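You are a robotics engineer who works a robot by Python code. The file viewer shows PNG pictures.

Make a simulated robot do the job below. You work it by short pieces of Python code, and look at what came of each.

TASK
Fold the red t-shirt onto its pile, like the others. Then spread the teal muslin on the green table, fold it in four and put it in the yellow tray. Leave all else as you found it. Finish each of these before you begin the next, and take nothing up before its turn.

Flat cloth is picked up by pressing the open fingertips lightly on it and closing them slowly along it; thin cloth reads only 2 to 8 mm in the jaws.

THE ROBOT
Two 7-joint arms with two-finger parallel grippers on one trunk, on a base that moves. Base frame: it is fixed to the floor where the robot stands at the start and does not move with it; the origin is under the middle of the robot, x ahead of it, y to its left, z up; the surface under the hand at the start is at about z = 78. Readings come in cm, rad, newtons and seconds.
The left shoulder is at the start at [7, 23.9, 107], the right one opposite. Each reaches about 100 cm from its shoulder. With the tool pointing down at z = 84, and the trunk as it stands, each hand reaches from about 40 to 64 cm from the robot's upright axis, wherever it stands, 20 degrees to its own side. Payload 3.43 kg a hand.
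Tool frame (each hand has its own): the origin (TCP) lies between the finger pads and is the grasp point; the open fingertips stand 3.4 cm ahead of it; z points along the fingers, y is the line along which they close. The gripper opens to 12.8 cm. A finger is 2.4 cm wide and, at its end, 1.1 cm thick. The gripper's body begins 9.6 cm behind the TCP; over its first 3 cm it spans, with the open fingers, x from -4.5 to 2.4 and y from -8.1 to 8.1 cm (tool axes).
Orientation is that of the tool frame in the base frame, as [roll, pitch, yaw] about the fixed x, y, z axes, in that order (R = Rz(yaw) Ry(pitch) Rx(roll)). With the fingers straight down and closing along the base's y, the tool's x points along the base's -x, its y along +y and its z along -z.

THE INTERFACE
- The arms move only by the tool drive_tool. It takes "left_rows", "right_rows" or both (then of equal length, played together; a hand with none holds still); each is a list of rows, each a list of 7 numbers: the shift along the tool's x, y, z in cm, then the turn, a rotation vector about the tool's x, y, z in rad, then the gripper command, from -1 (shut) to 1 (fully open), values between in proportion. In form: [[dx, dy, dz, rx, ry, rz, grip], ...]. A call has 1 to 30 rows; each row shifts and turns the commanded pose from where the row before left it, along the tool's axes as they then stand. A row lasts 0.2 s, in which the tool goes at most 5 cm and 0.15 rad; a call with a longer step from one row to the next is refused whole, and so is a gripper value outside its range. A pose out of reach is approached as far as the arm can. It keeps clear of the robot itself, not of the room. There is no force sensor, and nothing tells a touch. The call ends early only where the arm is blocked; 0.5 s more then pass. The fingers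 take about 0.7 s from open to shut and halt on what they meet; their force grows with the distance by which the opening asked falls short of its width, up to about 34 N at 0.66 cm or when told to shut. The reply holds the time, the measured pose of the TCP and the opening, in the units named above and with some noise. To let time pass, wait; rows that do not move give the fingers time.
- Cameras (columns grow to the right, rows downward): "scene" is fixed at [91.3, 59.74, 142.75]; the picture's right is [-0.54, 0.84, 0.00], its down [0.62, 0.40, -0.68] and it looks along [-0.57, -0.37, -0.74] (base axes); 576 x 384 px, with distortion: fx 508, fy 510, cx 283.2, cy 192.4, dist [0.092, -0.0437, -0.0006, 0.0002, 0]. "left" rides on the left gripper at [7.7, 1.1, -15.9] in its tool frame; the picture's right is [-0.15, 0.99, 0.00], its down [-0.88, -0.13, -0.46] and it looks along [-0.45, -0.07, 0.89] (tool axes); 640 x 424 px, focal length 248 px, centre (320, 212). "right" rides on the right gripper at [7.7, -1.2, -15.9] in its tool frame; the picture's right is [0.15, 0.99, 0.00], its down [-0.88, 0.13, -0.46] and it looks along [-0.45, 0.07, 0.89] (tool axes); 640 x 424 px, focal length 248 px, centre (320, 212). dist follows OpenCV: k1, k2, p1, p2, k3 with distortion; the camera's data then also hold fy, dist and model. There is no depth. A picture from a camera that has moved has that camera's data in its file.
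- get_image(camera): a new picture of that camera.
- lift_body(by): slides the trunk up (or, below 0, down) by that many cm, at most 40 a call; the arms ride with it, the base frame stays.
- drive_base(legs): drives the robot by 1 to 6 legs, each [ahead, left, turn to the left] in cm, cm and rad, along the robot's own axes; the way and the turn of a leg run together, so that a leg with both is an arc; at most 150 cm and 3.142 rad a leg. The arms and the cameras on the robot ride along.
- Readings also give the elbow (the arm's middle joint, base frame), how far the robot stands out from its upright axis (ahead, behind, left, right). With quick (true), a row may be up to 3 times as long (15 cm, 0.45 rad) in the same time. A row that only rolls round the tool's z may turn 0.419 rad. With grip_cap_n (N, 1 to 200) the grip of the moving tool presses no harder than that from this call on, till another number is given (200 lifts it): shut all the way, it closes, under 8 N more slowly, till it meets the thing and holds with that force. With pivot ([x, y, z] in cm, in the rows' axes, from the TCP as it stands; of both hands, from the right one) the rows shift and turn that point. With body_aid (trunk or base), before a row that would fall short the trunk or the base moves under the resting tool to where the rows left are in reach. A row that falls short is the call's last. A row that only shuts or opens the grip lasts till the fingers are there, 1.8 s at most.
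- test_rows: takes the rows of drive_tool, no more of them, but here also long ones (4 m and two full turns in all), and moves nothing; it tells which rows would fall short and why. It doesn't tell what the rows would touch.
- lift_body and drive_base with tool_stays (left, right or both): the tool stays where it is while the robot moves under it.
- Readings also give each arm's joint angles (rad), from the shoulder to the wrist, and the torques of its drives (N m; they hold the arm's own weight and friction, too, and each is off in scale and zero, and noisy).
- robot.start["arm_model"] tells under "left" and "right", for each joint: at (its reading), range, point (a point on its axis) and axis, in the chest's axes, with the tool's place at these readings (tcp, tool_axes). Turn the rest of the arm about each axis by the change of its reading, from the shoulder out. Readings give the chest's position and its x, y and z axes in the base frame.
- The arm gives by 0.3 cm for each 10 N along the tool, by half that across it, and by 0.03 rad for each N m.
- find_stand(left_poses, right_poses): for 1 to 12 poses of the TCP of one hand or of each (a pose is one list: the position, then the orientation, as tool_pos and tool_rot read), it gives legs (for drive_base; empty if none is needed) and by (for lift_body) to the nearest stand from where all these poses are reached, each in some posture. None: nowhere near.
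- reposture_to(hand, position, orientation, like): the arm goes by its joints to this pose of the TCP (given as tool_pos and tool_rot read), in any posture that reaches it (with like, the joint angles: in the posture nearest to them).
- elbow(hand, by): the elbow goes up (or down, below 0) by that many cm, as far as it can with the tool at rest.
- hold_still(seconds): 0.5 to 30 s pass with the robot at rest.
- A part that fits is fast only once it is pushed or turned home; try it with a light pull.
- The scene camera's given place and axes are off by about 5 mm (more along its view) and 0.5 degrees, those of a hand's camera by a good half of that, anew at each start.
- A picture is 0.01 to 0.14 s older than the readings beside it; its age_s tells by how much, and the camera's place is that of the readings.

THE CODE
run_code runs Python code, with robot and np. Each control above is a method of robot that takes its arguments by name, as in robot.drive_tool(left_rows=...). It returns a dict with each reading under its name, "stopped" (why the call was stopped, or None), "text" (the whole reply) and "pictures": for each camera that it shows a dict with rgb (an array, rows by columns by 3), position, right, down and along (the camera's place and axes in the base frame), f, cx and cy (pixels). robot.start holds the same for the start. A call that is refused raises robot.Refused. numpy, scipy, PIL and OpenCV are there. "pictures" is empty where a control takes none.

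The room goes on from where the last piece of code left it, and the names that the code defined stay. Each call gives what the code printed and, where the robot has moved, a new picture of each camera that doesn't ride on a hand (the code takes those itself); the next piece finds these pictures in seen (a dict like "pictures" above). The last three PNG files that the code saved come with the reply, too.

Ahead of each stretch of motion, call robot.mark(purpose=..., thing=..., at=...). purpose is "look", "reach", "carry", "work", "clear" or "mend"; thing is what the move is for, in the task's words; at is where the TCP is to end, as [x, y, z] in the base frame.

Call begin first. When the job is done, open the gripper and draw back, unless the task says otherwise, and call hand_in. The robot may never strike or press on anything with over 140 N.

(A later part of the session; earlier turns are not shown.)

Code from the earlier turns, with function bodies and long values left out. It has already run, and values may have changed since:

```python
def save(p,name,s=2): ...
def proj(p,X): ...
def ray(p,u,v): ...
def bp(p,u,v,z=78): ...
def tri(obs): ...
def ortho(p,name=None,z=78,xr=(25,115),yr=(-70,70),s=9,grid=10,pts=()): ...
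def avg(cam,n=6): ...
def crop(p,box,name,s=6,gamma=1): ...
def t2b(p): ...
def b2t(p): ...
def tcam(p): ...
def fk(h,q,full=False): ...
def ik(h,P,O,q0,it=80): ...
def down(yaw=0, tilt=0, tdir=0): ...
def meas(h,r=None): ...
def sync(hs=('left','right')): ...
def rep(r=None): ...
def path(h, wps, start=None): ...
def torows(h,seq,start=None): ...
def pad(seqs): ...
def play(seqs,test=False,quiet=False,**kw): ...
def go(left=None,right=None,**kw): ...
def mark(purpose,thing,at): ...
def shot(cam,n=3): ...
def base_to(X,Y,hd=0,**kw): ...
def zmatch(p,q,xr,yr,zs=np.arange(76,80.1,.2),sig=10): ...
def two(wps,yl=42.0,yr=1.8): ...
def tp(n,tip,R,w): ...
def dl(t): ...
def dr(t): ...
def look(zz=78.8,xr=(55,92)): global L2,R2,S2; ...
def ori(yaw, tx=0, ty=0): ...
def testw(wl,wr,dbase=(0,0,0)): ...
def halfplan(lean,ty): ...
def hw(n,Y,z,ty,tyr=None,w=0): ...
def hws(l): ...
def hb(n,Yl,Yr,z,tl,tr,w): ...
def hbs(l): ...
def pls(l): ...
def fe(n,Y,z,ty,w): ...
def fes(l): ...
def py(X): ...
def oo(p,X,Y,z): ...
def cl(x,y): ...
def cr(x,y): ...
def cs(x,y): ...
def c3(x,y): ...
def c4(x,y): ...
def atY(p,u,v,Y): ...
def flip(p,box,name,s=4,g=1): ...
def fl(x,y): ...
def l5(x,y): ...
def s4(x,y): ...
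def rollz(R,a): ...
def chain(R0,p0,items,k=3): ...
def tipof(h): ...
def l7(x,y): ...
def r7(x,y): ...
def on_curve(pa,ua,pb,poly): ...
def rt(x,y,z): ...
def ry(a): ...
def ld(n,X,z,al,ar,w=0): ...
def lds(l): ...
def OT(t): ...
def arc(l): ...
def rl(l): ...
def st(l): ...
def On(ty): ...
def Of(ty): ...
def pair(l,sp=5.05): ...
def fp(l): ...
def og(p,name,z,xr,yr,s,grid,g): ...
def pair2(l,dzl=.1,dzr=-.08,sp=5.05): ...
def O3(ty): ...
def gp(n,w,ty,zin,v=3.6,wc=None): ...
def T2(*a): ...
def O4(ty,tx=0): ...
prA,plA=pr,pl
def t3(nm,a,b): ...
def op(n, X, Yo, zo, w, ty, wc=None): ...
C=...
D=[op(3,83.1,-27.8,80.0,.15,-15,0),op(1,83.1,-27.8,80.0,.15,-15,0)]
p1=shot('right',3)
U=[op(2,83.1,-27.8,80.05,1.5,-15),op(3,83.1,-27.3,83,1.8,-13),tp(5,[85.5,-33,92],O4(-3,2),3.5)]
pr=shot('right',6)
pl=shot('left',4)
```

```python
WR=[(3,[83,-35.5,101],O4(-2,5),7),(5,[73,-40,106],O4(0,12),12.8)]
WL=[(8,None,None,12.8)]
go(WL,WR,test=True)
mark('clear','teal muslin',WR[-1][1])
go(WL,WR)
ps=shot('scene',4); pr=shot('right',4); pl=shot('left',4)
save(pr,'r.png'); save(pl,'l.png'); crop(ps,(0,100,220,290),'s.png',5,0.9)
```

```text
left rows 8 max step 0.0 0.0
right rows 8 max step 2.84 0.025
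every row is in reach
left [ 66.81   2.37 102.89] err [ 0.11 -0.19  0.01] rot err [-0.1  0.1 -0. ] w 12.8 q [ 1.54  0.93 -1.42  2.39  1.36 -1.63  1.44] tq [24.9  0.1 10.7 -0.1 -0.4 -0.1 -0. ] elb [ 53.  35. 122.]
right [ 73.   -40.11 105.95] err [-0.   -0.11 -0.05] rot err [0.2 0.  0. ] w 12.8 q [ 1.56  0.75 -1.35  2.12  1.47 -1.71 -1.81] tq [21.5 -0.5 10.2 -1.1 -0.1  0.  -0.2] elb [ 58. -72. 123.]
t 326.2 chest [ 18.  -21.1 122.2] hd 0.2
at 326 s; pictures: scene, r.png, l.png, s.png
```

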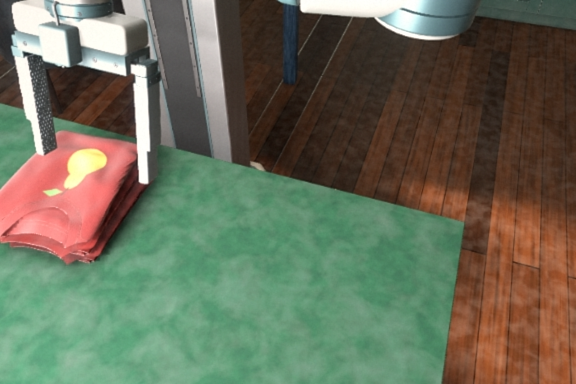

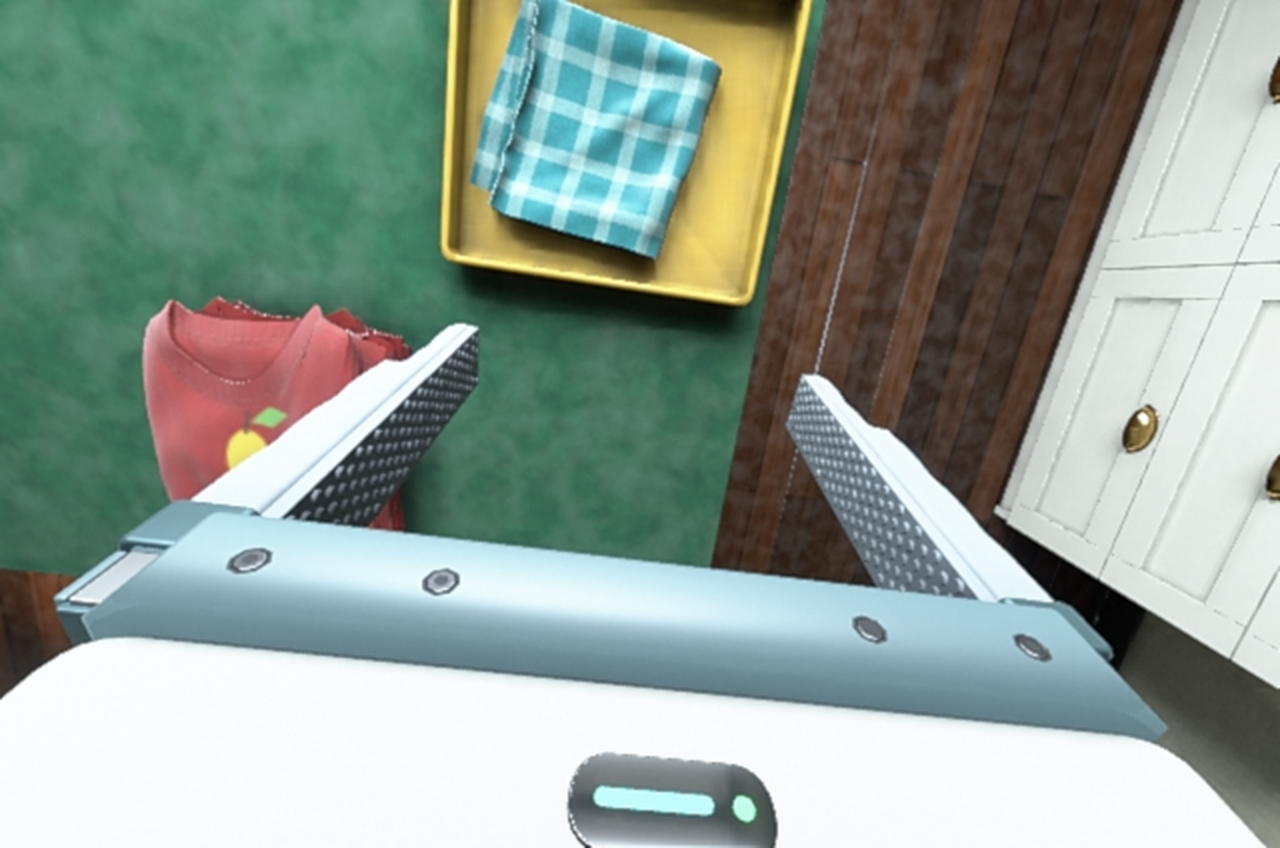

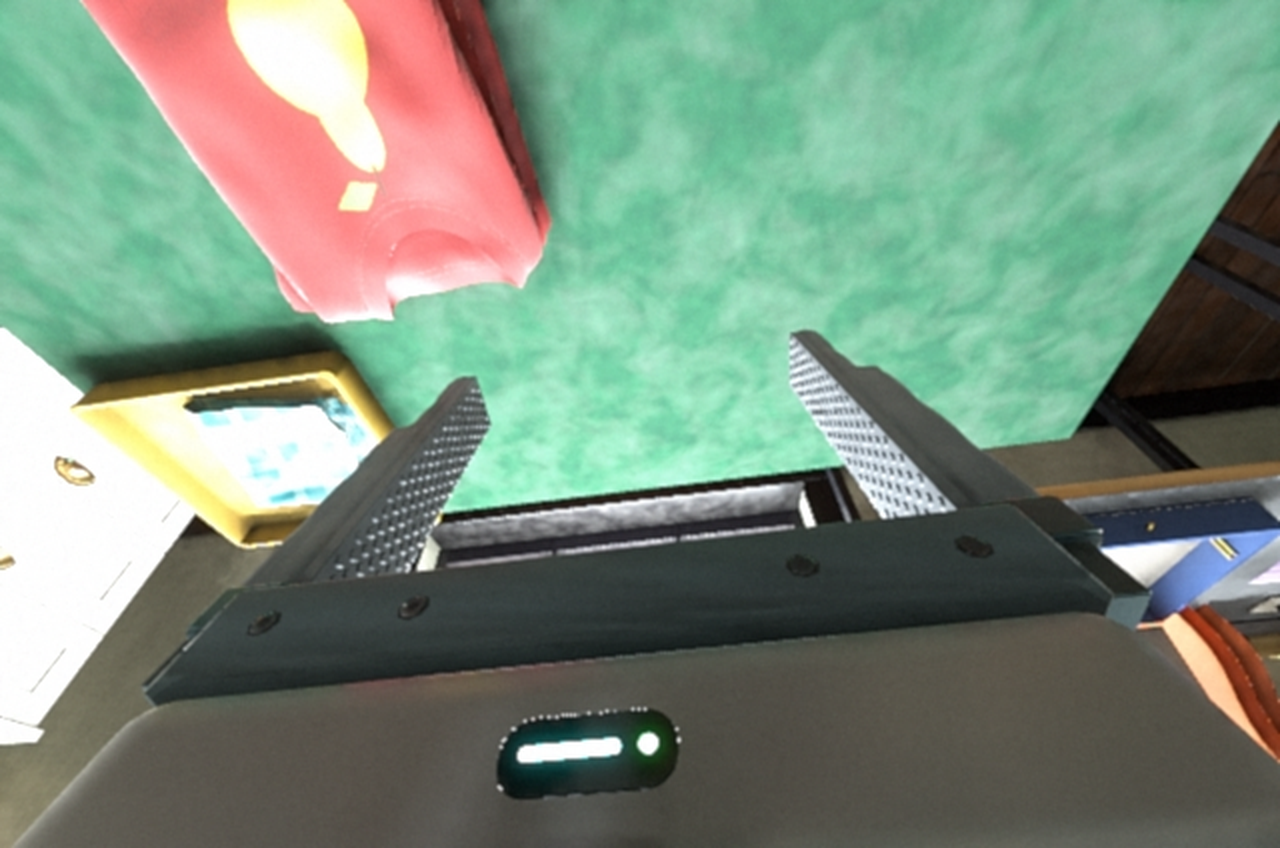

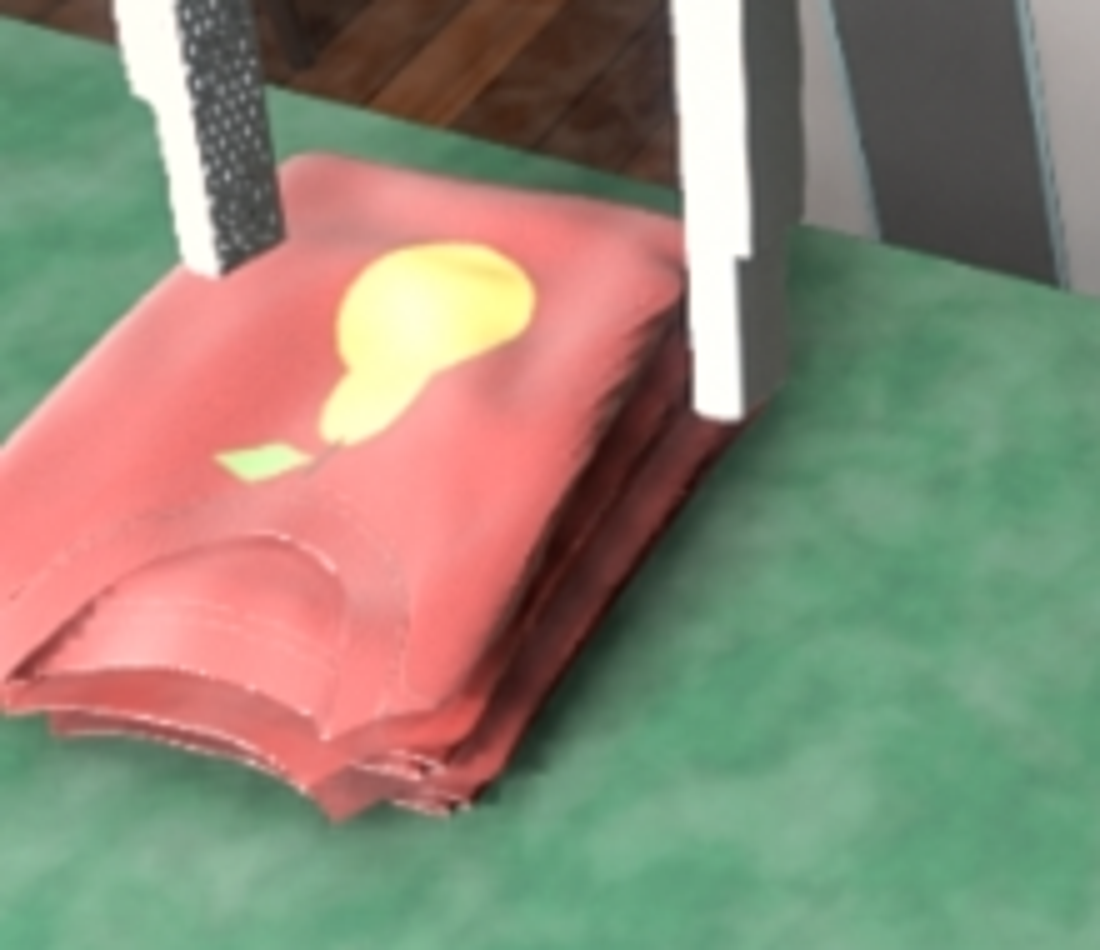

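Request:
hand_in()

```text
Handed in.
```

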